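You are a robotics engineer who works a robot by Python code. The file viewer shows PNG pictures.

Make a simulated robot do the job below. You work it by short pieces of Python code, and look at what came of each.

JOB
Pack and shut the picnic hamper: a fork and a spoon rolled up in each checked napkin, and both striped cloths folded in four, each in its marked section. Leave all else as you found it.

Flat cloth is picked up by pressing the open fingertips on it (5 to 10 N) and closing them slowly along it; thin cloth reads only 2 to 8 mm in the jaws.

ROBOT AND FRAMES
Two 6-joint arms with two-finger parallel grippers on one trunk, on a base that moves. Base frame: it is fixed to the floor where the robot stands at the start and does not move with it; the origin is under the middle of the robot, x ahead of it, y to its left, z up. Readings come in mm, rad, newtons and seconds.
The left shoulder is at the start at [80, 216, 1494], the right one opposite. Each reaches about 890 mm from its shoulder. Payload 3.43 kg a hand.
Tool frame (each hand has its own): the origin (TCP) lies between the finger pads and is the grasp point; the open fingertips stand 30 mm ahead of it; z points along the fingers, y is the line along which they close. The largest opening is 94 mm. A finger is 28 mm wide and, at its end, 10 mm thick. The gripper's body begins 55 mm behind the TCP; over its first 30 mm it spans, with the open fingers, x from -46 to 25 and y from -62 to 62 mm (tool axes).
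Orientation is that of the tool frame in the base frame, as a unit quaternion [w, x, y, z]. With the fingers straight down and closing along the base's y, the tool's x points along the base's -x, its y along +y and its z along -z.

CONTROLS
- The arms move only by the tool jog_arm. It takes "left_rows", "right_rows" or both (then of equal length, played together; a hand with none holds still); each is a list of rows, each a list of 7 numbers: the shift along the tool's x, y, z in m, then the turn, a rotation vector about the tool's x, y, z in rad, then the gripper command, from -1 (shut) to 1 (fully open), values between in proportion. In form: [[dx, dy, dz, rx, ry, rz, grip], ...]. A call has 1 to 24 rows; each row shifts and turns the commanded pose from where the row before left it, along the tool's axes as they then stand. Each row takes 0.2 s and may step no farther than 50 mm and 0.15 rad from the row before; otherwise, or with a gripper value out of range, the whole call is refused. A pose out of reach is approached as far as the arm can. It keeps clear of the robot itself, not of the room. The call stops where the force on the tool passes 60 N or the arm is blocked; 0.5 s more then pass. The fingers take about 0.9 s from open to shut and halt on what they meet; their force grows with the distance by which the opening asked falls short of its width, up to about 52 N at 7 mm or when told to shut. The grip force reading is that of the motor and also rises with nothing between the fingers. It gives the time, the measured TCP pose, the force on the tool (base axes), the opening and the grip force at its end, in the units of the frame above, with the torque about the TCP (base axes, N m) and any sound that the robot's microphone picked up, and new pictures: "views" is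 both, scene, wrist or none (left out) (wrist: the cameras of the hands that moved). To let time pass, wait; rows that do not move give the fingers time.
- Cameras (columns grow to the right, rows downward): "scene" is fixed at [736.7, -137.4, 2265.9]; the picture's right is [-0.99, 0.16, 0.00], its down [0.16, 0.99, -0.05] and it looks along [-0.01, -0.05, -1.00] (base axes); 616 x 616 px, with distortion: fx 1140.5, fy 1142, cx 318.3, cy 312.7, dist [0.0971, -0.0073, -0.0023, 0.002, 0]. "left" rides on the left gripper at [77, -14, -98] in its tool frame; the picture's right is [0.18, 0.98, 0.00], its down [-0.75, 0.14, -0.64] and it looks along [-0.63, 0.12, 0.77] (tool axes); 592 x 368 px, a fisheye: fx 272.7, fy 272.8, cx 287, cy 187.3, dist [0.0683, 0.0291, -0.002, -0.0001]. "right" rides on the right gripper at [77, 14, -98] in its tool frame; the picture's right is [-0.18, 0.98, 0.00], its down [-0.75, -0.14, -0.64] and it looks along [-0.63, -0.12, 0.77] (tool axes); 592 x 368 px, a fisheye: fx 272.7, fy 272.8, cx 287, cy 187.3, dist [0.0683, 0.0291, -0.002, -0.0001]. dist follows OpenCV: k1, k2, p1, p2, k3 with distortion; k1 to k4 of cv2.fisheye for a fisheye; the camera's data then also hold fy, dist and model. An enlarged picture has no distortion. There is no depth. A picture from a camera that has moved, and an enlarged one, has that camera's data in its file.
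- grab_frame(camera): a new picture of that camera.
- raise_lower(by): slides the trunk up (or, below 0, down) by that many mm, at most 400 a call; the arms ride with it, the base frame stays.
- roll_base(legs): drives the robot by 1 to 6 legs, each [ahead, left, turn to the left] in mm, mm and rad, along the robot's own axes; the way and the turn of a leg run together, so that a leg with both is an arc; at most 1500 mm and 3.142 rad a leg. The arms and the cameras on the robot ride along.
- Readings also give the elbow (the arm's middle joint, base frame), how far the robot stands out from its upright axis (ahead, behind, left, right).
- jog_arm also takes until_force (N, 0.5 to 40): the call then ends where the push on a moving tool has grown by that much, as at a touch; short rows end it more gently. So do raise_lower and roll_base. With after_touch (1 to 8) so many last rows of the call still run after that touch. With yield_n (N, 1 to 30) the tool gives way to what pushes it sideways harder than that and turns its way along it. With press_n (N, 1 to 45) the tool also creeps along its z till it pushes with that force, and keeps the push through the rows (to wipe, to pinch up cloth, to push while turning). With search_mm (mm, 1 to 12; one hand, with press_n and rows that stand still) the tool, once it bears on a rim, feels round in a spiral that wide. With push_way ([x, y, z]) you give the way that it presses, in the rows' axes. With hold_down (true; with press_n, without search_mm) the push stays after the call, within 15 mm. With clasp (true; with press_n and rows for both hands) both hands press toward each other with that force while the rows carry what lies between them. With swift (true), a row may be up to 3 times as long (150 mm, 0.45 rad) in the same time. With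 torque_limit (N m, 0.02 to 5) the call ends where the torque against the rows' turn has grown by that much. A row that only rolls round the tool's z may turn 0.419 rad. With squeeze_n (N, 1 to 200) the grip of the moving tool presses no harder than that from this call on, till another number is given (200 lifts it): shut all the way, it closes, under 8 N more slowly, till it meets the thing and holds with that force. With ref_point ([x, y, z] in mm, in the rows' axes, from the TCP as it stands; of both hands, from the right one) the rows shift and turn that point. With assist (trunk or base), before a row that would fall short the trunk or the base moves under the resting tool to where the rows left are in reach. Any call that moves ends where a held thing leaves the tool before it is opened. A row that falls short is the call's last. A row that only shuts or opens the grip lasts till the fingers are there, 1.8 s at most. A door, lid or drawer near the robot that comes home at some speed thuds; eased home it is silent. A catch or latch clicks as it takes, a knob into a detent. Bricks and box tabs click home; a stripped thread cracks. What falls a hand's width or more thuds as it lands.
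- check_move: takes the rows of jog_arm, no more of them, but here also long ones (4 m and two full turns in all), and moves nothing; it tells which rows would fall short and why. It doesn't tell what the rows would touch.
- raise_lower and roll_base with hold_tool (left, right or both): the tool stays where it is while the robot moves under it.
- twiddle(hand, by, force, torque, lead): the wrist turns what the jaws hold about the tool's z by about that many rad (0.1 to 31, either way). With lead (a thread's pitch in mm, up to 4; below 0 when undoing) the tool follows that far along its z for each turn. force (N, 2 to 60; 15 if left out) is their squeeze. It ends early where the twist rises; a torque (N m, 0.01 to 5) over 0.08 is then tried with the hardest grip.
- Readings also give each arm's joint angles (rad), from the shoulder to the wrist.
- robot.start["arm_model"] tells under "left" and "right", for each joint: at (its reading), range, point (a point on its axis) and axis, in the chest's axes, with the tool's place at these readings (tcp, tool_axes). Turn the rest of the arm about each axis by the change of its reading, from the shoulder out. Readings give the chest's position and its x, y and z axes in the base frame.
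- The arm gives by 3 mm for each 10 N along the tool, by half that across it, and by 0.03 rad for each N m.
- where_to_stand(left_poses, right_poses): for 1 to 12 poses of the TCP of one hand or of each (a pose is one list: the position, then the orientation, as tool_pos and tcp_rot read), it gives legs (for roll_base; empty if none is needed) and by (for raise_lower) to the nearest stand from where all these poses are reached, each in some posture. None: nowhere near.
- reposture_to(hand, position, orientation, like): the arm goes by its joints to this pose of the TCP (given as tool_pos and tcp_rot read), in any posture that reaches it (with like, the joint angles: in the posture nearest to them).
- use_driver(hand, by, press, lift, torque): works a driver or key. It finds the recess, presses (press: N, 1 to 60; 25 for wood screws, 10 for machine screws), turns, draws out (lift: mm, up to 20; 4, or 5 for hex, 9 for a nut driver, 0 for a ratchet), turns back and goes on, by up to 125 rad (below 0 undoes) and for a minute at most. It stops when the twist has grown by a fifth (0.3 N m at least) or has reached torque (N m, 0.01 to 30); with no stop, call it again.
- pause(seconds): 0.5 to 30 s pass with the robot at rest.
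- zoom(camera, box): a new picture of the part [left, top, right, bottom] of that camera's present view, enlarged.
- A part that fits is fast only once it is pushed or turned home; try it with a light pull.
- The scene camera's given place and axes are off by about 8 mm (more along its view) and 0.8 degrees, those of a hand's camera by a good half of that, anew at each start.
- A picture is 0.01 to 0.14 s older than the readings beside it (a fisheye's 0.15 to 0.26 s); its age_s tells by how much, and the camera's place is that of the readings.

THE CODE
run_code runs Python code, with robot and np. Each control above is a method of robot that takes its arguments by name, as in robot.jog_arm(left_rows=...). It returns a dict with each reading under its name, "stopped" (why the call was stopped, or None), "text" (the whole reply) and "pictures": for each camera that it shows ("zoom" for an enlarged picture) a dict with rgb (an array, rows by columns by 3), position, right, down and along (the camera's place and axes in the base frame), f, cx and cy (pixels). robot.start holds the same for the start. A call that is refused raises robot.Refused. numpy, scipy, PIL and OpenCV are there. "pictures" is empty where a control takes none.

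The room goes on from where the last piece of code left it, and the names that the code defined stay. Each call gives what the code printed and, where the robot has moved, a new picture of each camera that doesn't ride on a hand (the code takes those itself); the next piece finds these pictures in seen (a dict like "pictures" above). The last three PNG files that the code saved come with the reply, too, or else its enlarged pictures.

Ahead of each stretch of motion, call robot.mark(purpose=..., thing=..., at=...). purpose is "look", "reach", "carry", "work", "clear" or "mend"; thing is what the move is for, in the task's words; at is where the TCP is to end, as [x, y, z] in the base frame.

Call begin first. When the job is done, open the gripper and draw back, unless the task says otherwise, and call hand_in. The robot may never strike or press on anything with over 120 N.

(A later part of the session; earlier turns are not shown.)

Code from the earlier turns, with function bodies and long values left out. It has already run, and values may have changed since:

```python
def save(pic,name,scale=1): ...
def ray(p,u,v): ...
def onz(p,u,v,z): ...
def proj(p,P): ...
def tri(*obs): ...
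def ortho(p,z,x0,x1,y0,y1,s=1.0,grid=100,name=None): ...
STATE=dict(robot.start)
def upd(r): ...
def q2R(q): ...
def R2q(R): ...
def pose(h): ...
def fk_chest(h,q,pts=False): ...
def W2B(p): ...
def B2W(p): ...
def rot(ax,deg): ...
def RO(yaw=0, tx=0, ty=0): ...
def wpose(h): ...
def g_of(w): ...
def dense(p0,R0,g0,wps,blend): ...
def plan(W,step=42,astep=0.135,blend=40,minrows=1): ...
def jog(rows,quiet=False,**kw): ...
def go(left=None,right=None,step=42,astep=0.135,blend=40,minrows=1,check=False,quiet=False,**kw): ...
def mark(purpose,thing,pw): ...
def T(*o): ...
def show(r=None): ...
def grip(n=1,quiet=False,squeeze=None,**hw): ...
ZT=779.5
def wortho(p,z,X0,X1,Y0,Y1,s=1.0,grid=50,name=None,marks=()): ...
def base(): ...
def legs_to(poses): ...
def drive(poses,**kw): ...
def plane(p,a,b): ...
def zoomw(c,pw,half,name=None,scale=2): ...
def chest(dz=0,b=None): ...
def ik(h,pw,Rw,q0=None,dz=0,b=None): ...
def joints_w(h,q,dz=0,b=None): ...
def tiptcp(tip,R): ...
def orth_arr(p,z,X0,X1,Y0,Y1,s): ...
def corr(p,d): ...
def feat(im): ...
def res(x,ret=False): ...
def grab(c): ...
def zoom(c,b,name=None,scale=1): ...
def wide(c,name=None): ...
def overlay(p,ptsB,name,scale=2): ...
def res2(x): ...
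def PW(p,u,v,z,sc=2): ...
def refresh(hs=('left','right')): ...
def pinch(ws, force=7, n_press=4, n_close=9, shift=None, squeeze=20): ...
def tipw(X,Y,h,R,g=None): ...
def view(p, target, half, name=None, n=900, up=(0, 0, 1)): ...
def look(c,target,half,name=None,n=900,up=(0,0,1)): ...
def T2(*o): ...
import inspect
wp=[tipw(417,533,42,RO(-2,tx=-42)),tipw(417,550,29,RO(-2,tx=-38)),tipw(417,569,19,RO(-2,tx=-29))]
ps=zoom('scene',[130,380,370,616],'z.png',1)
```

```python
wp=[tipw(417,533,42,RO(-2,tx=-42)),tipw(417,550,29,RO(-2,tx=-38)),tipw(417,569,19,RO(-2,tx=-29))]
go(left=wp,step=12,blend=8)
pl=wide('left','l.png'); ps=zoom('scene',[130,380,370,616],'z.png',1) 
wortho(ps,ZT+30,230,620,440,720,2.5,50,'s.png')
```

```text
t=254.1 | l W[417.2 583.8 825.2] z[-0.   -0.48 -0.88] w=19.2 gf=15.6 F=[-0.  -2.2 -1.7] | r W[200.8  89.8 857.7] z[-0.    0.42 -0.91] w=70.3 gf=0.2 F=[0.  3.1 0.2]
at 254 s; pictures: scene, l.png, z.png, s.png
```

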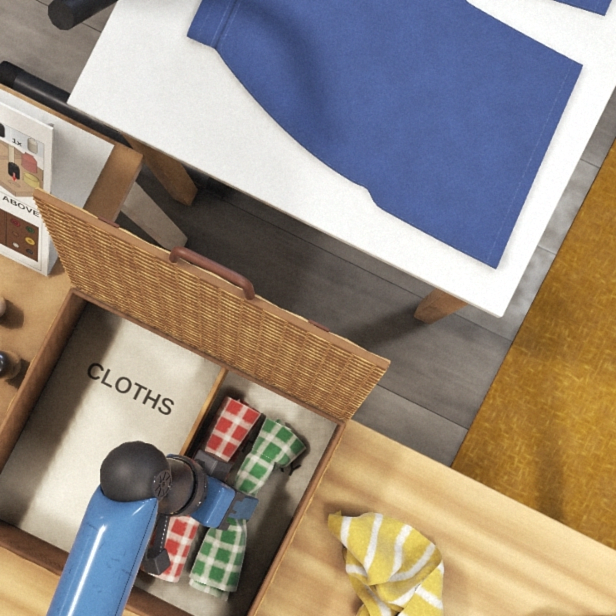

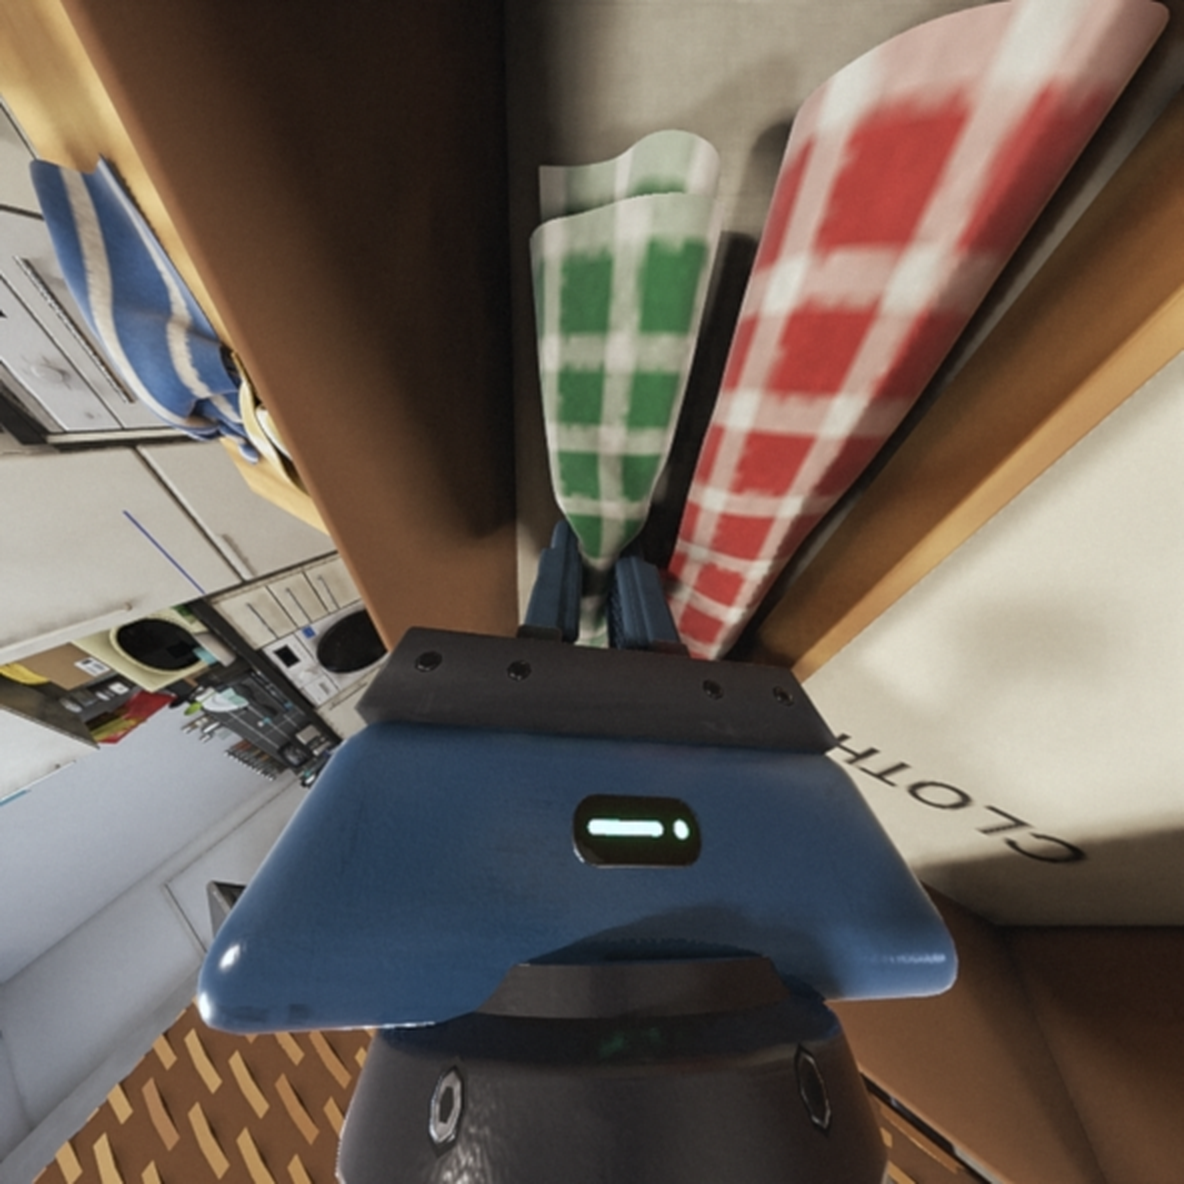

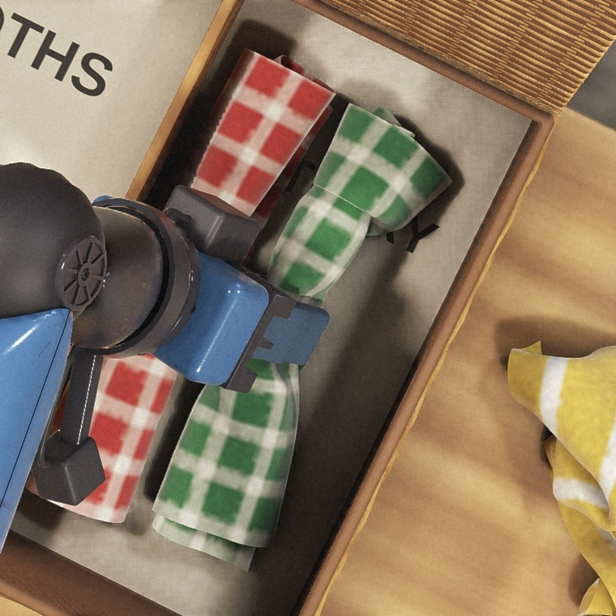

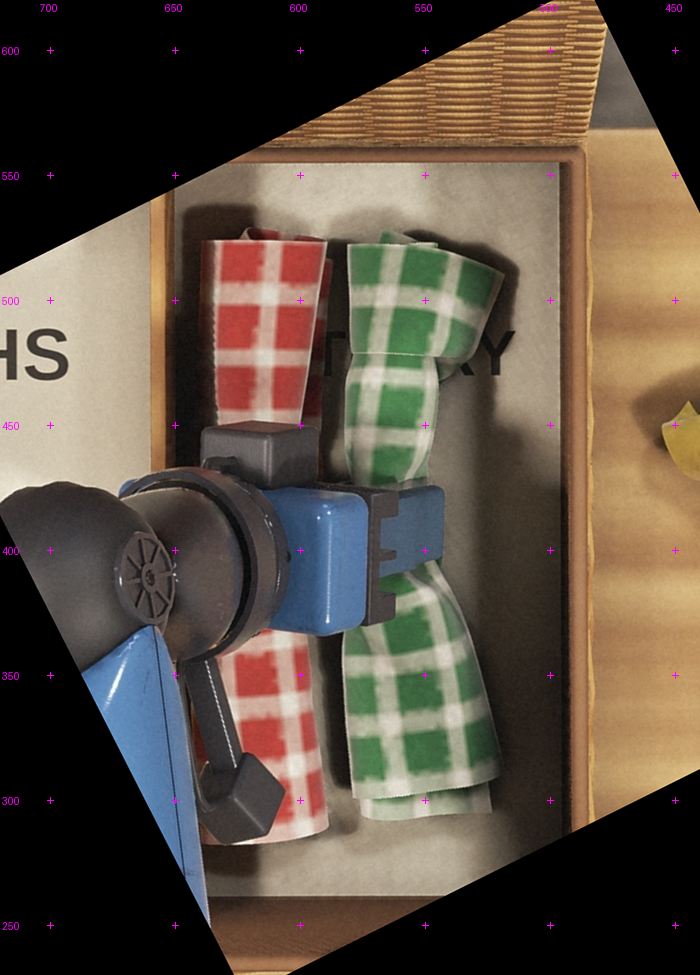

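```python
mark('clear','green checked napkin roll',np.array([417,600,990.]))
grip(left=34)
go(left=[tipw(417,586,52,RO(-2,tx=-26),36),tipw(417,586,75,RO(-2,tx=-18),40)],step=25,blend=12)
upd(robot.raise_lower(by=115)); show()
print(STATE['chest position'], STATE['trunk travel left (down, up)'])
pl=wide('left','l.png'); ps=zoom('scene',[130,380,370,616],'z.png',1) 
wortho(pl,ZT+25,230,620,440,720,2.5,50,'s.png')
```

```text
t=255.0 | l W[417.4 583.6 825.7] z[-0.   -0.48 -0.88] w=34.3 gf=0.1 F=[-1.1 -1.5  2.3] | r W[200.6  89.8 857.8] z[-0.    0.42 -0.91] w=70.3 gf=0.0 F=[0.1 3.  0.3] 
   {'left_mean force': [-1.51, 0.97, -0.48], 'right_mean force': [2.47, -1.78, 0.23]}
Traceback (most recent call last):
  File "code79", line 3, in <module>
    go(left=[tipw(417,586,52,RO(-2,tx=-26),36),tipw(417,586,75,RO(-2,tx=-18),40)],step=25,blend=12)
    ~~^^^^^^^^^^^^^^^^^^^^^^^^^^^^^^^^^^^^^^^^^^^^^^^^^^^^^^^^^^^^^^^^^^^^^^^^^^^^^^^^^^^^^^^^^^^^^
  File "code7", line 72, in go
    return jog(rows,quiet,**kw)
  File "code7", line 60, in jog
    r=upd(robot.jog_arm(**{h+'_rows':v[i:i+per] for h,v in rows.items()},**kw))
          ~~~~~~~~~~~~~^^^^^^^^^^^^^^^^^^^^^^^^^^^^^^^^^^^^^^^^^^^^^^^^^^^^^^^
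Refused: 20.06086592522504 is not a number from -1 to 1
at 255 s; pictures: scene
```

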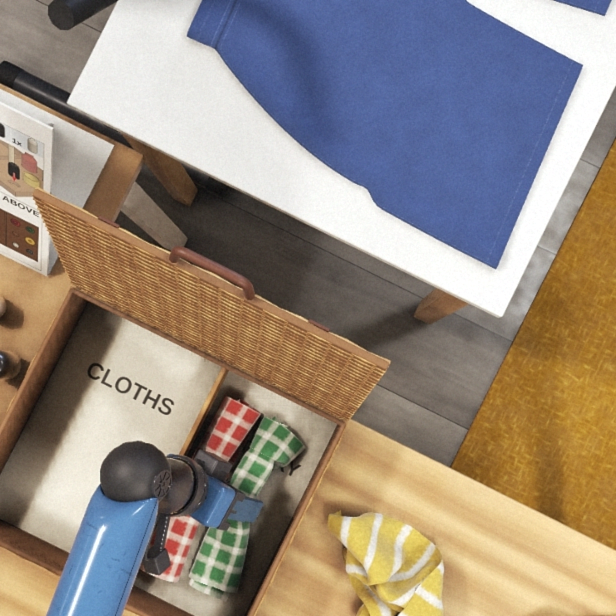

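```python
go(left=[tipw(417,586,52,RO(-2,tx=-26),g_of(36)),tipw(417,586,75,RO(-2,tx=-18),g_of(40))],step=25,blend=12)
upd(robot.raise_lower(by=115)); show()
print(STATE['chest position'], STATE['trunk travel left (down, up)'])
pl=wide('left','l.png'); ps=zoom('scene',[130,380,370,616],'z.png',1) 
wortho(pl,ZT+25,230,620,440,720,2.5,50,'s.png')
```

```text
t=256.1 | l W[415.7 595.5 882. ] z[ 0.01 -0.31 -0.95] w=40.2 gf=0.0 F=[-0.3 -1.3 -1.4] | r W[200.7  89.5 857.6] z[-0.    0.42 -0.91] w=70.3 gf=0.0 F=[-0.1  3.1 -0.1] 
t=258.0 | l W[416.9 595.7 996.5] z[ 0.   -0.31 -0.95] w=40.2 gf=0.0 F=[-0.2  0.2 -1.4] | r W[200.7  90.  971.7] z[ 0.    0.42 -0.91] w=70.3 gf=0.1 F=[-1.   2.6 -1.4] 
[1100.3, 634.7, 1457.7] [-789.0, 51.0]
at 258 s; pictures: scene, l.png, z.png, s.png
```

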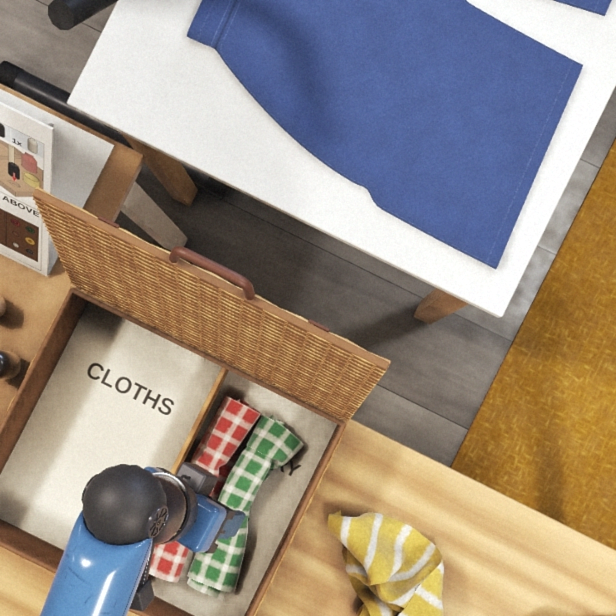

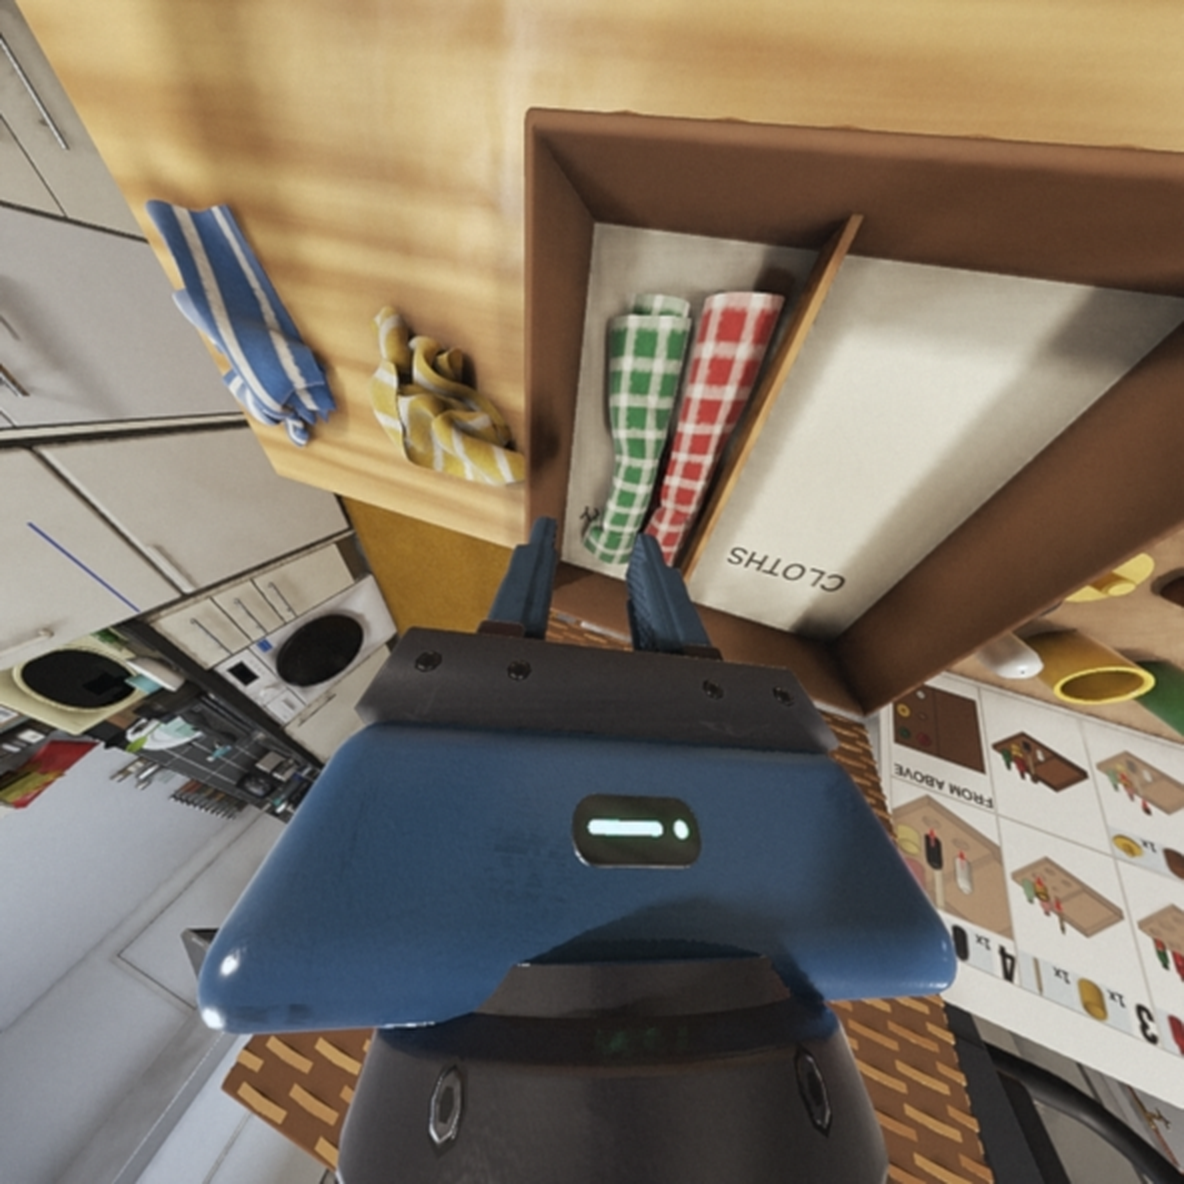

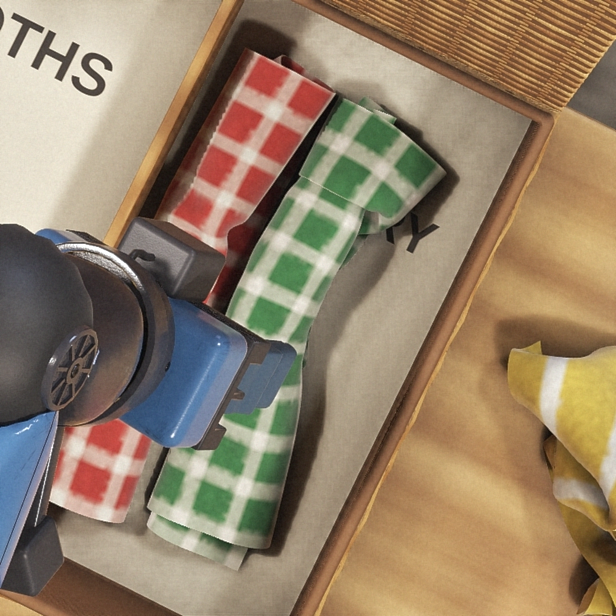

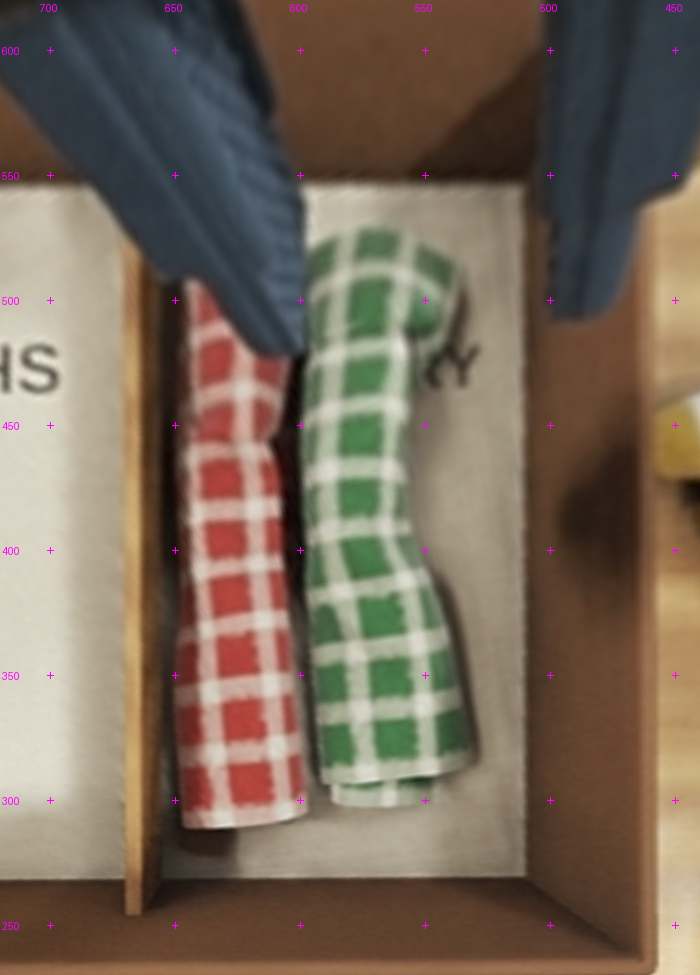

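```python
YL0=look('left',np.array([410,365,795.]),125,'a.png')
BR0=look('right',np.array([395,90,795.]),140,'b.png')
ps=zoom('scene',[310,476,450,616],'z.png',1.5)
```

```text
at 258 s; pictures: a.png, b.png, z.png
```

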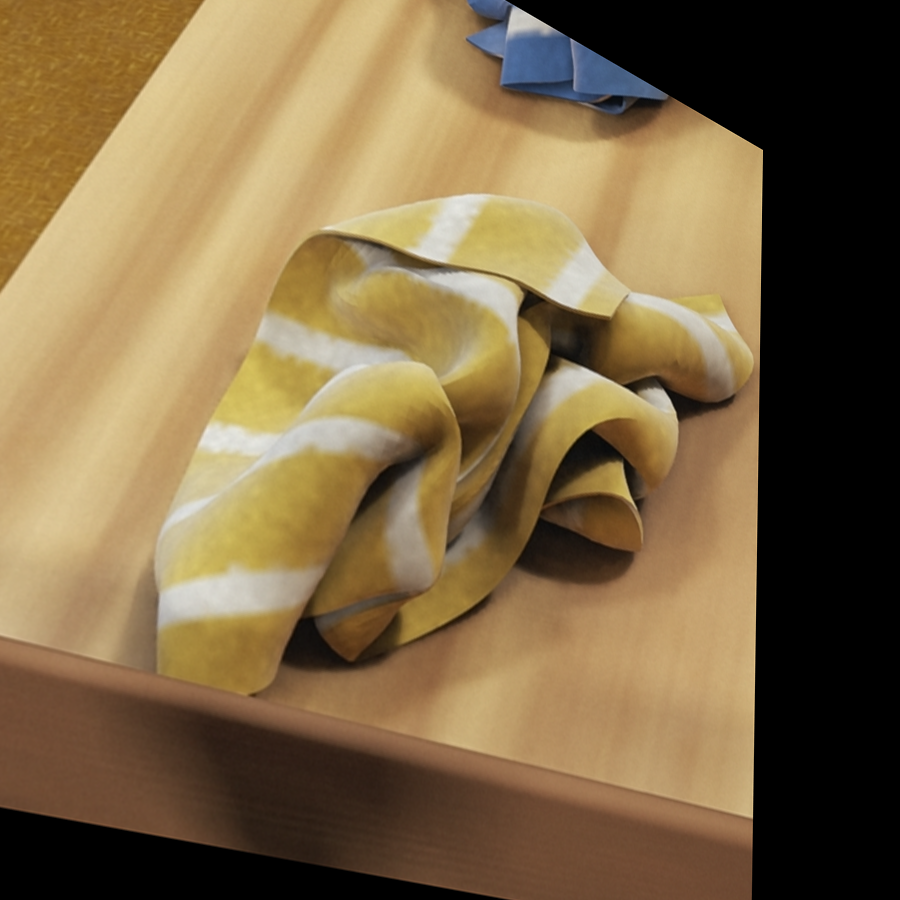

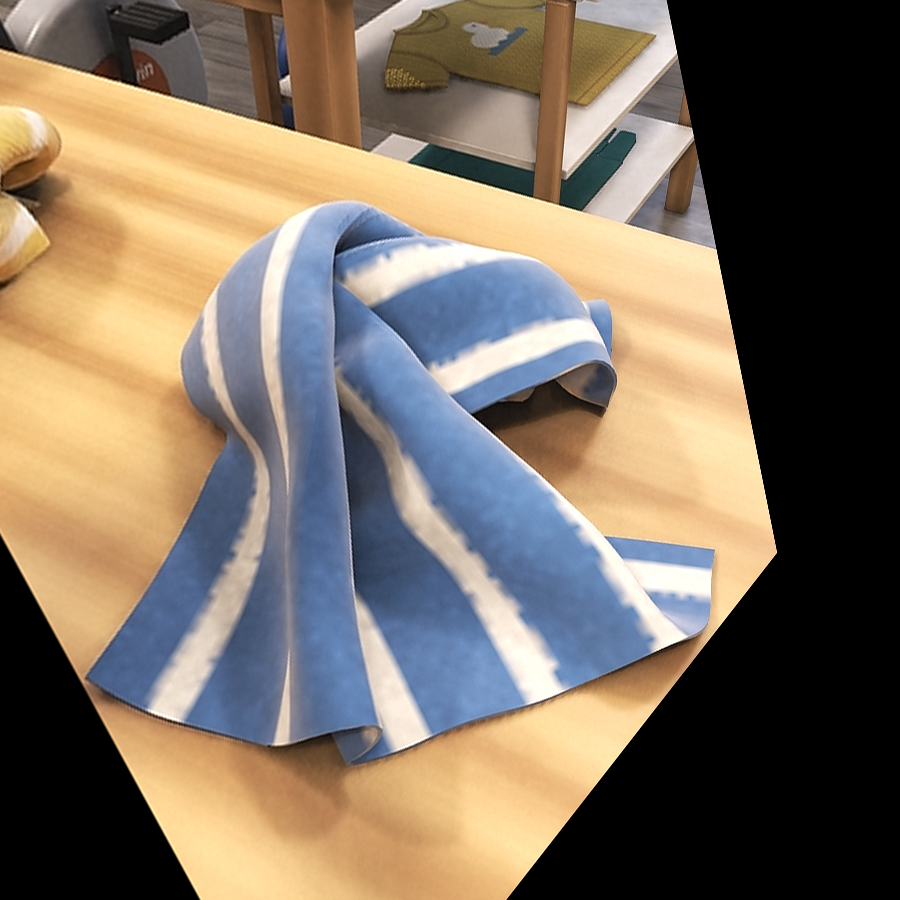

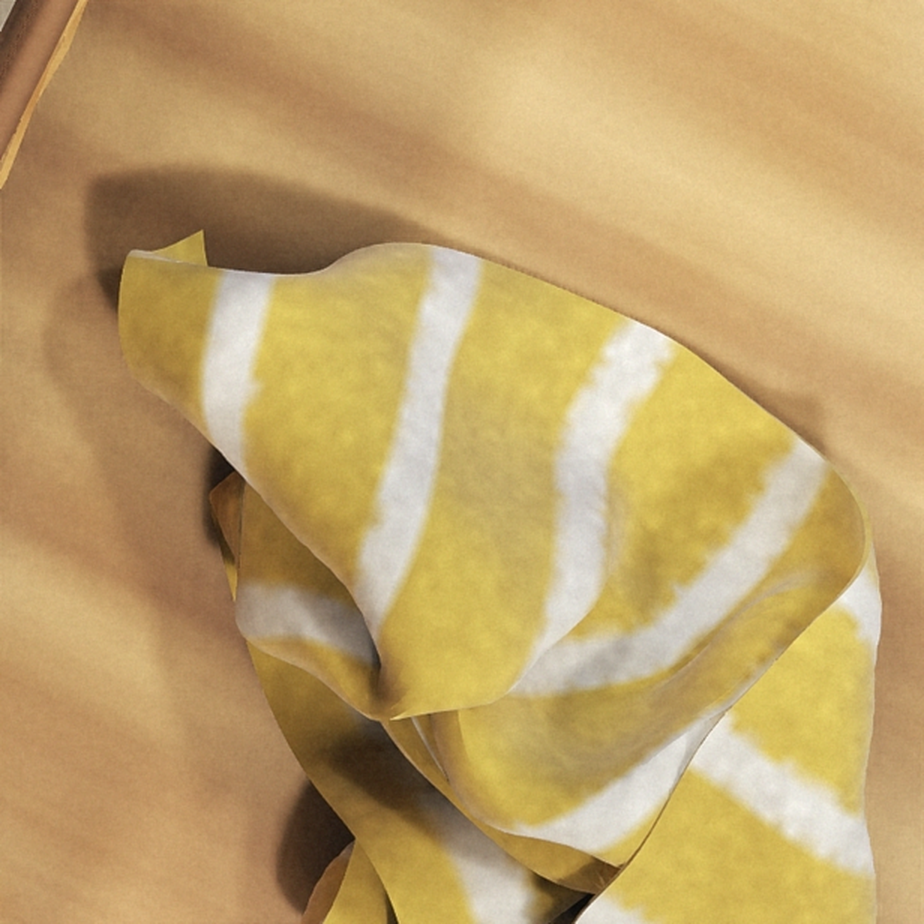

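```python
print(BR0.keys())
for n,(u,v) in dict(A=(87,678),s1=(167,717),s2=(281,744),B=(715,549),s7=(711,581),fold=(700,635),s6=(672,647),s5=(541,697),s4=(410,746),Aside=(226,432),Bside=(606,538),C=(603,408),D=(608,302)).items():
    print(n,PW(BR0,u,v,ZT+2,sc=1).round(1))
BRw=wide('right')
wortho(BR0,ZT+2,240,560,-60,240,3,50,'a.png')
BL0=look('left',np.array([395,90,795.]),150,'b.png')
```

```text
dict_keys(['rgb', 'position', 'right', 'down', 'along', 'f', 'cx', 'cy'])
A [282.5 139.  781.5]
s1 [283.7 112.4 781.5]
s2 [291.8  81.8 781.5]
B [408.6   6.5 781.5]
s7 [396.3   3.5 781.5]
fold [376.4  -0.2 781.5]
s6 [368.8   5.2 781.5]
s5 [336.7  29.8 781.5]
s4 [307.4  52.8 781.5]
Aside [378.1 166.7 781.5]
Bside [396.7  36.8 781.5]
C [451.   61.  781.5]
D [508.7  83.6 781.5]
at 258 s; pictures: a.png, b.png
```

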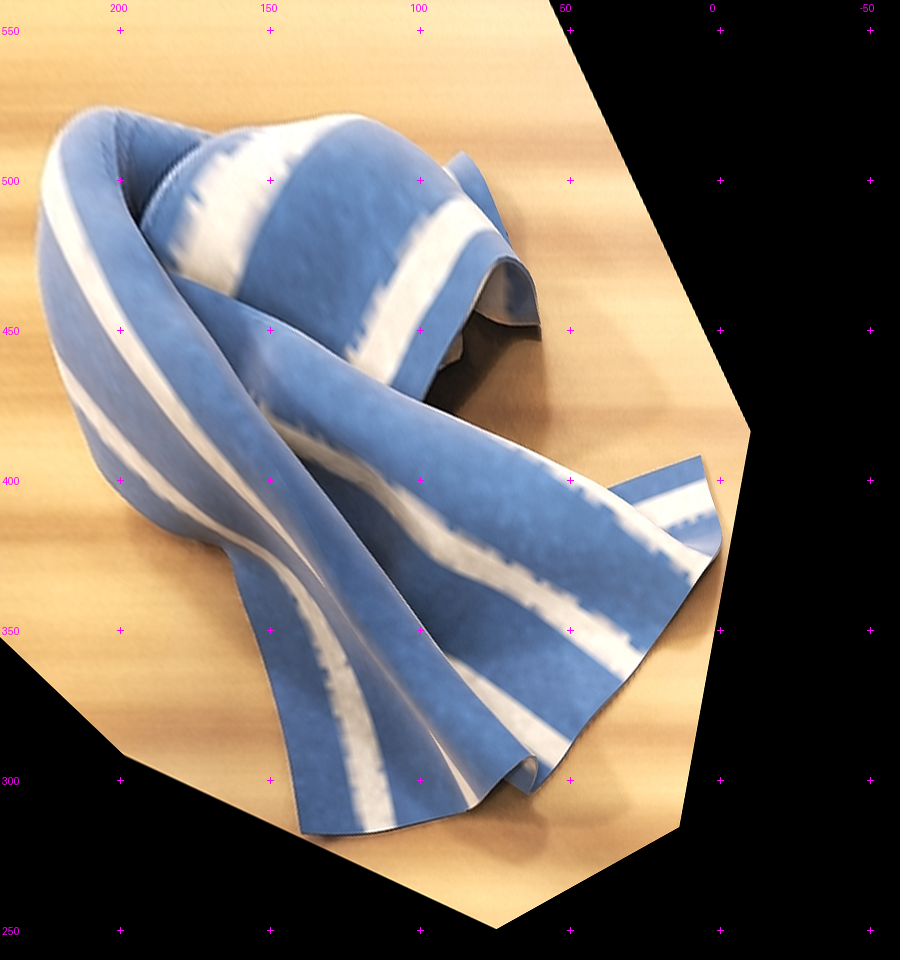

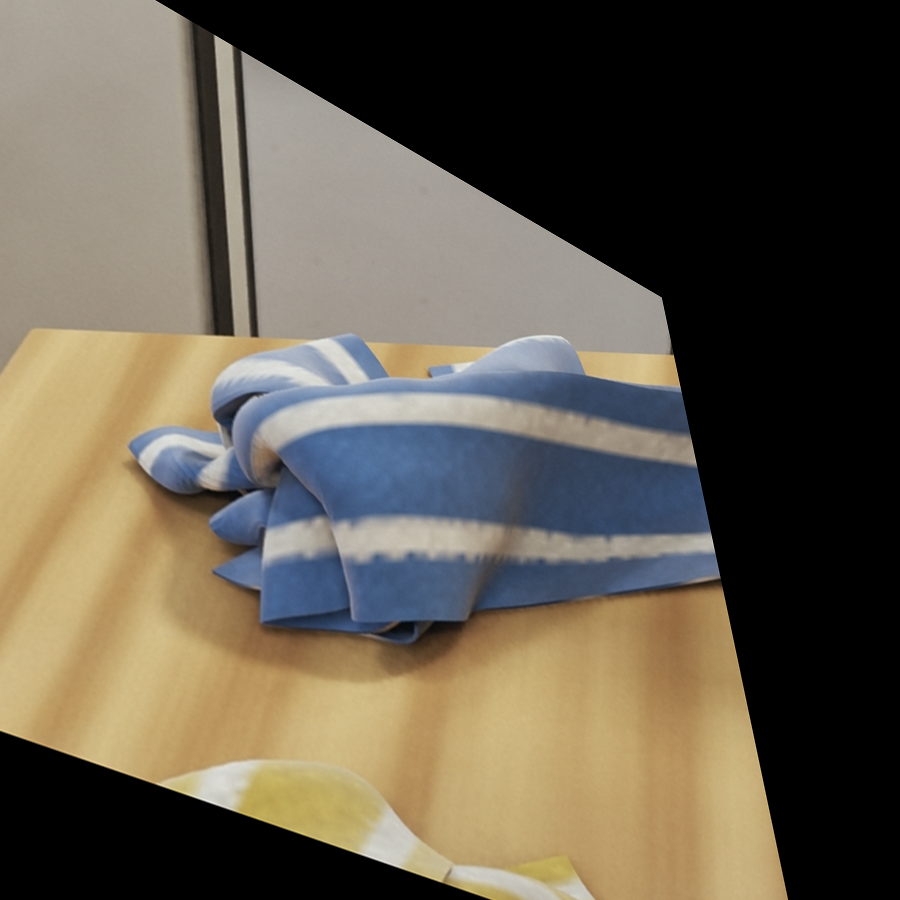

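```python
from scipy.spatial.transform import Rotation as Rot
def rows_for(h,wps):
    p,R=wpose(h); rows=[]
    for w in wps:
        q,Q=np.array(w[0],float),w[1]
        Rm=R if isinstance(R,np.ndarray) else R.as_matrix()
        Qm=Q if isinstance(Q,np.ndarray) else Q.as_matrix()
        d=Rm.T@(q-p)/1000; rv=Rot.from_matrix(Rm.T@Qm).as_rotvec()
        rows.append([*map(float,d),*map(float,rv),0.0]); p,R=q,Qm
    return rows
def chk(left=None,right=None):
    kw={}
    if left: kw['left_rows']=rows_for('left',left)
    if right: kw['right_rows']=rows_for('right',right)
    try: return robot.check_move(**kw)['text'][:420]
    except robot.Refused as e: return 'REF '+str(e)
print(type(RO()))
# side by side
for d in (140,120,110,100):
    print('side',d,chk([tipw(170,520,120,RO(-90)),tipw(170,390+d/2,5,RO(-90))],[tipw(170,260,120,RO(90)),tipw(170,390-d/2,5,RO(90))]))
# in line, left near
for d in (160,140,120,110):
    print('inline',d,chk([tipw(100,560,150,RO(0)),tipw(40,300,120,RO(0)),tipw(40,250,5,RO(0))],[tipw(250,150,150,RO(120)),tipw(260,200,120,RO(180)),tipw(40+d,250,5,RO(180))]))
```

```text
<class 'numpy.ndarray'>
side 140 every row is in reach
side 120 every row is in reach
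side 110 every row is in reach
side 100 every row is in reach
inline 160 left hand would fall short: row 3 (row 3: the arm would meet the robot's body; short by 84.0 mm and 0.0 rad; no clear posture reaches the last pose from here; it does with the base -71.0 mm ahead and -71.0 to the left; it does with the tool turned by [0.157, 0.209, 0.0] rad about the base axes; with assist the robot looks for a place from which the rows are in reach)
right hand would fall short: row 2, 3 (row 2: join
inline 140 left hand would fall short: row 3 (row 3: the arm would meet the robot's body; short by 84.0 mm and 0.0 rad; no clear posture reaches the last pose from here; it does with the base -71.0 mm ahead and -71.0 to the left; it does with the tool turned by [0.157, 0.209, 0.0] rad about the base axes; with assist the robot looks for a place from which the rows are in reach)
right hand would fall short: row 2, 3 (row 2: join
inline 120 left hand would fall short: row 3 (row 3: the arm would meet the robot's body; short by 84.0 mm and 0.0 rad; no clear posture reaches the last pose from here; it does with the base -71.0 mm ahead and -71.0 to the left; it does with the tool turned by [0.157, 0.209, 0.0] rad about the base axes; with assist the robot looks for a place from which the rows are in reach)
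right hand would fall short: row 2, 3 (row 2: join
inline 110 left hand would fall short: row 3 (row 3: the arm would meet the robot's body; short by 84.0 mm and 0.0 rad; no clear posture reaches the last pose from here; it does with the base -71.0 mm ahead and -71.0 to the left; it does with the tool turned by [0.157, 0.209, 0.0] rad about the base axes; with assist the robot looks for a place from which the rows are in reach)
right hand would fall short: row 2, 3 (row 2: join
at 258 s; pictures: scene
```

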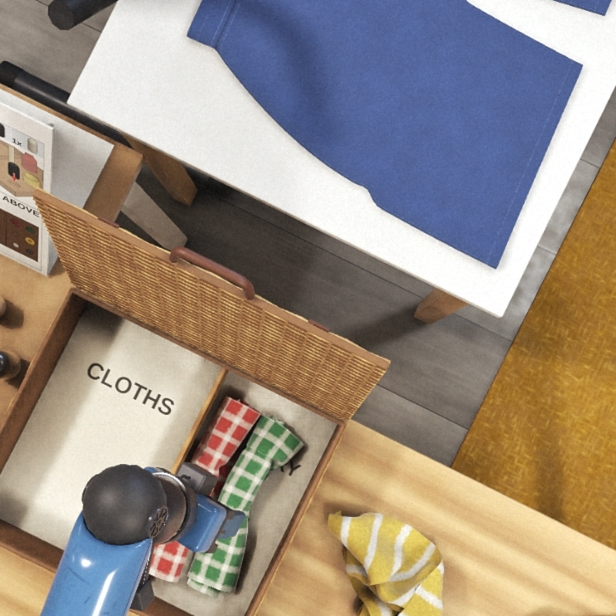

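```python
am=robot.start['arm_model']
for h in ('left','right'):
    print(h,{k:(v if not isinstance(v,list) else v) for k,v in am[h].items()} if isinstance(am[h],dict) else am[h])
r=refresh(); print(STATE['stands out'], base(), B2W(np.array(STATE['chest position'])))
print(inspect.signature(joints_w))
```

```text
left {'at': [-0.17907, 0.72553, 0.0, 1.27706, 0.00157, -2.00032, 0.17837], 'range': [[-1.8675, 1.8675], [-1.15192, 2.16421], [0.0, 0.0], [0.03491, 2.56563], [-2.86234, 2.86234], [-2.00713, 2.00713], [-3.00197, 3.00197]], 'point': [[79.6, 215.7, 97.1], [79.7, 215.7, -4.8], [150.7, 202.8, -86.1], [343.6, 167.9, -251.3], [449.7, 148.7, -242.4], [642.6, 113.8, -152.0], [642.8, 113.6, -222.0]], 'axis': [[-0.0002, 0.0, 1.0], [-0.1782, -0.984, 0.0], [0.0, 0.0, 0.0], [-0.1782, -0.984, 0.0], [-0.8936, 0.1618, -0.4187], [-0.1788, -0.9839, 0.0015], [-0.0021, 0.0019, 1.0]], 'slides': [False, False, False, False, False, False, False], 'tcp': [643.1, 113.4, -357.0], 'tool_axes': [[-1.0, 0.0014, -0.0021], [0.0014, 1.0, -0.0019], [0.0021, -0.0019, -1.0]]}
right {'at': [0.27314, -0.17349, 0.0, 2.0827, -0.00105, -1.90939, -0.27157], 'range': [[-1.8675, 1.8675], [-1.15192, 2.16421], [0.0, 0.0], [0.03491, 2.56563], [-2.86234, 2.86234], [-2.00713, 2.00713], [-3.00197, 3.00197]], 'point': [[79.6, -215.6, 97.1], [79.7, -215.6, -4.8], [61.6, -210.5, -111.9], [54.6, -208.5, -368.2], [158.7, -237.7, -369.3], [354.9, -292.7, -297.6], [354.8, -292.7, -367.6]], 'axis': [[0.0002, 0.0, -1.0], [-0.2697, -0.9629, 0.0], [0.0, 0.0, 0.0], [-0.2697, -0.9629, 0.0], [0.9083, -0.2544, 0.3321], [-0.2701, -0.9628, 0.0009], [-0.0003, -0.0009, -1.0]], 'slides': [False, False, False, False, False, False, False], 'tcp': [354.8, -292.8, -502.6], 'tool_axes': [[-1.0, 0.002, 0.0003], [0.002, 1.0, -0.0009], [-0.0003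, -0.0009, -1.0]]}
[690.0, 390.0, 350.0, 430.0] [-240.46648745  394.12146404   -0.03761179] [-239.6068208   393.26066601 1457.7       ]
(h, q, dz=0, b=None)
at 258 s; pictures: none, as the robot has not moved
```

```python
print(robot.start['stands out'])
pr=wide('right','r.png')
try:
    p=look('right',np.array([-200,394,1000.]),420,'a.png')
except Exception as e: print(e)
```

```text
[690.0, 380.0, 370.0, 360.0]
at 258 s; pictures: r.png, a.png
```

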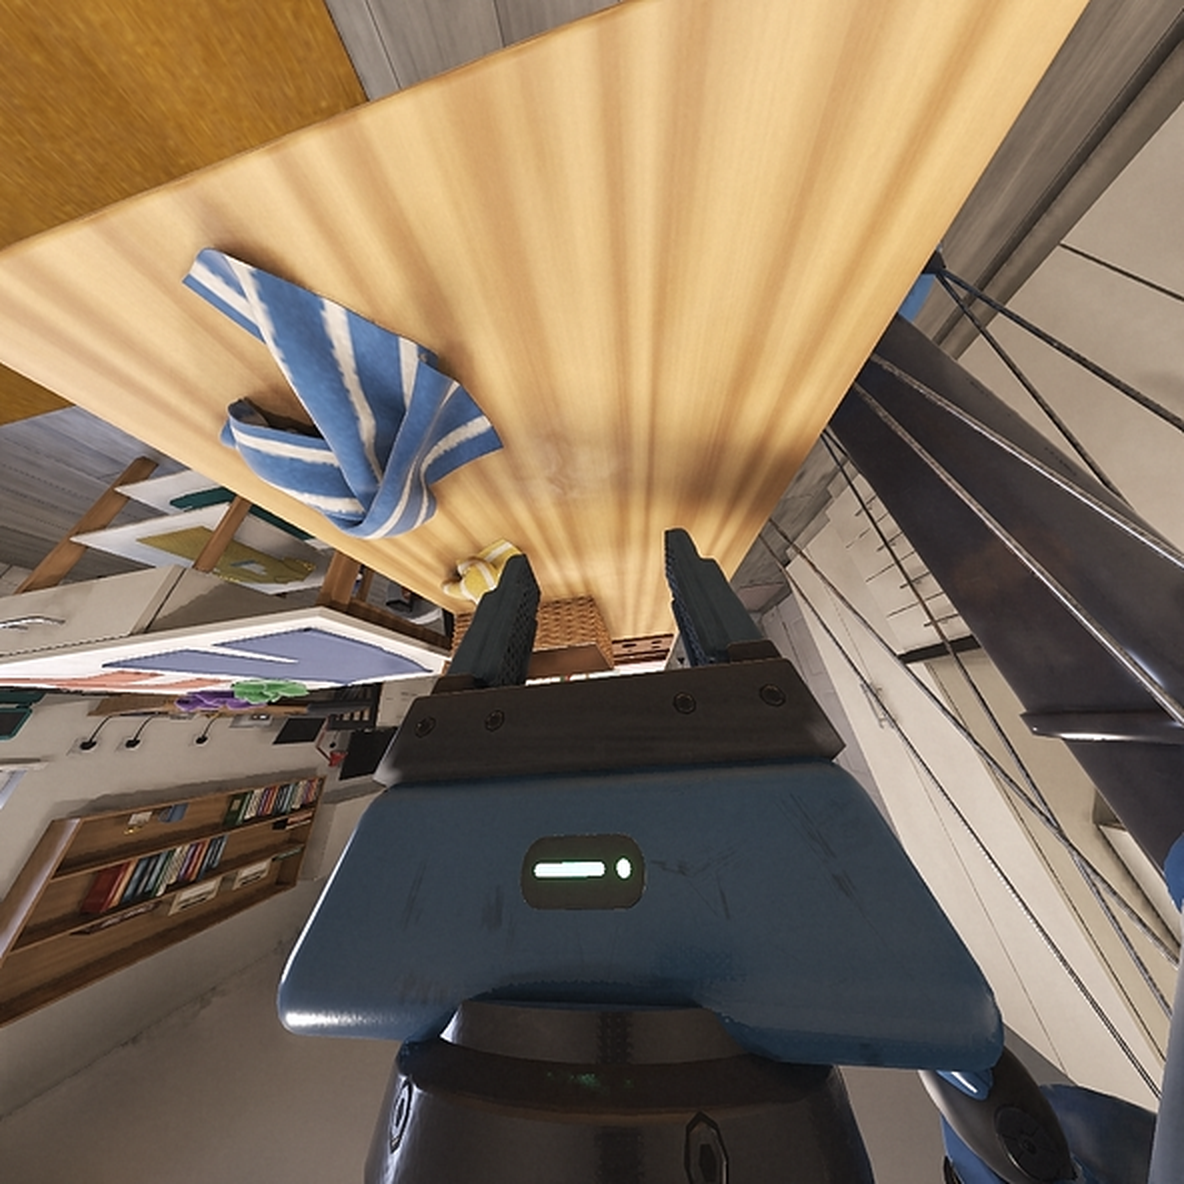

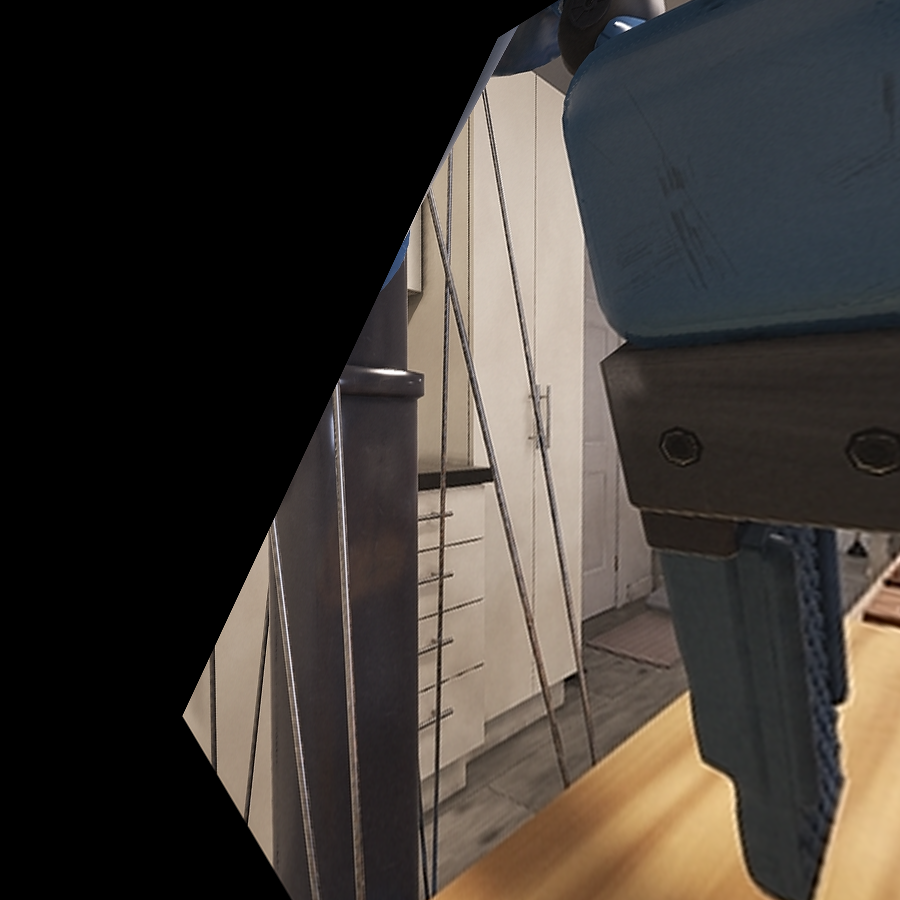

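```python
wl=[tipw(350,380,250,RO(-50,tx=-6),g_of(38)),tipw(283,124,292,RO(-90),g_of(36))]
wr=[tipw(280,-20,250,RO(50,tx=10),g_of(50)),tipw(350,-105,325,RO(14),g_of(36))]
go(left=wl,right=wr,check=True)
for dz in (-250,-265,-280):
    print(dz, ik('left',*tipw(283,124,0,RO(-90))[:2],dz=dz), ik('right',*tipw(395,3,0,RO(14))[:2],dz=dz))
```

```text
13 right hand would fall short: row 1, 2, 3, 4, 5, 7 (row 1: joint 5 at its end (1 is at the shoulder); short by 10.0 mm and 0.035 rad; the last pose is in reach with the trunk moved by 50.0 mm; with assist the robot looks for a place from which the rows are in reach)
-250 (array([-0.7974884 ,  1.04284311,  0.        ,  0.51343246, -0.00029284,
       -1.55600543, -0.73417687]), 3.176511265625538e-13) (array([ 0.25683604,  0.74586937,  0.        ,  1.09457905,  0.00009937,
       -1.84009975, -0.54035261]), 1.605968571983643e-12)
-265 (array([-0.79749419,  1.03014673,  0.        ,  0.58650131, -0.00029764,
       -1.61637789, -0.73418608]), 4.457838730212918e-11) (array([ 0.25683935,  0.75498451,  0.        ,  1.12515437,  0.00009772,
       -1.8797902 , -0.54034919]), 9.084501155271665e-13)
-280 (array([-0.79749998,  1.02540197,  0.        ,  0.6431153 , -0.00030251,
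       -1.66824712, -0.73419346]), 6.274541293085973e-13) (array([ 0.25684266,  0.76587488,  0.        ,  1.15261763,  0.00009638,
       -1.91814384, -0.54034597]), 3.1443394414581977e-13)
at 258 s; pictures: scene
```

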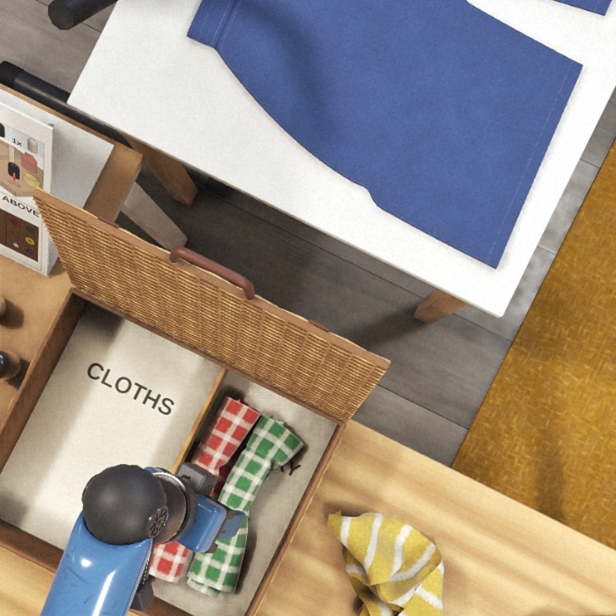

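```python
wl=[tipw(350,380,250,RO(-50,tx=-6),g_of(38)),tipw(283,124,288,RO(-90),g_of(36))]
wr=[tipw(300,0,215,RO(55,tx=8,ty=-14),g_of(50)),tipw(385,-100,325,RO(14,ty=-10),g_of(36))]
import io,contextlib
def ok(**kw):
    f=io.StringIO()
    with contextlib.redirect_stdout(f): go(check=True,**kw)
    s=f.getvalue(); print(s.strip()[:700]); return 'every row is in reach' in s
if ok(left=wl,right=wr):
    mark('reach','blue striped cloth, corner',np.array([283,124,812.]))
    go(left=wl,right=wr)
    pl=wide('left','l.png'); pr=wide('right','r.png')
```

```text
13 every row is in reach
t=261.9 | l W[ 283.3  122.9 1098.8] z[-0.01  0.   -1.  ] w=37.4 gf=0.0 F=[ 0.1 -1.4 -1. ] | r W[ 379.4  -97.6 1134.7] z[ 0.18 -0.   -0.98] w=36.8 gf=0.1 F=[-1.   1.5 -1.2]
at 262 s; pictures: scene, l.png, r.png
```

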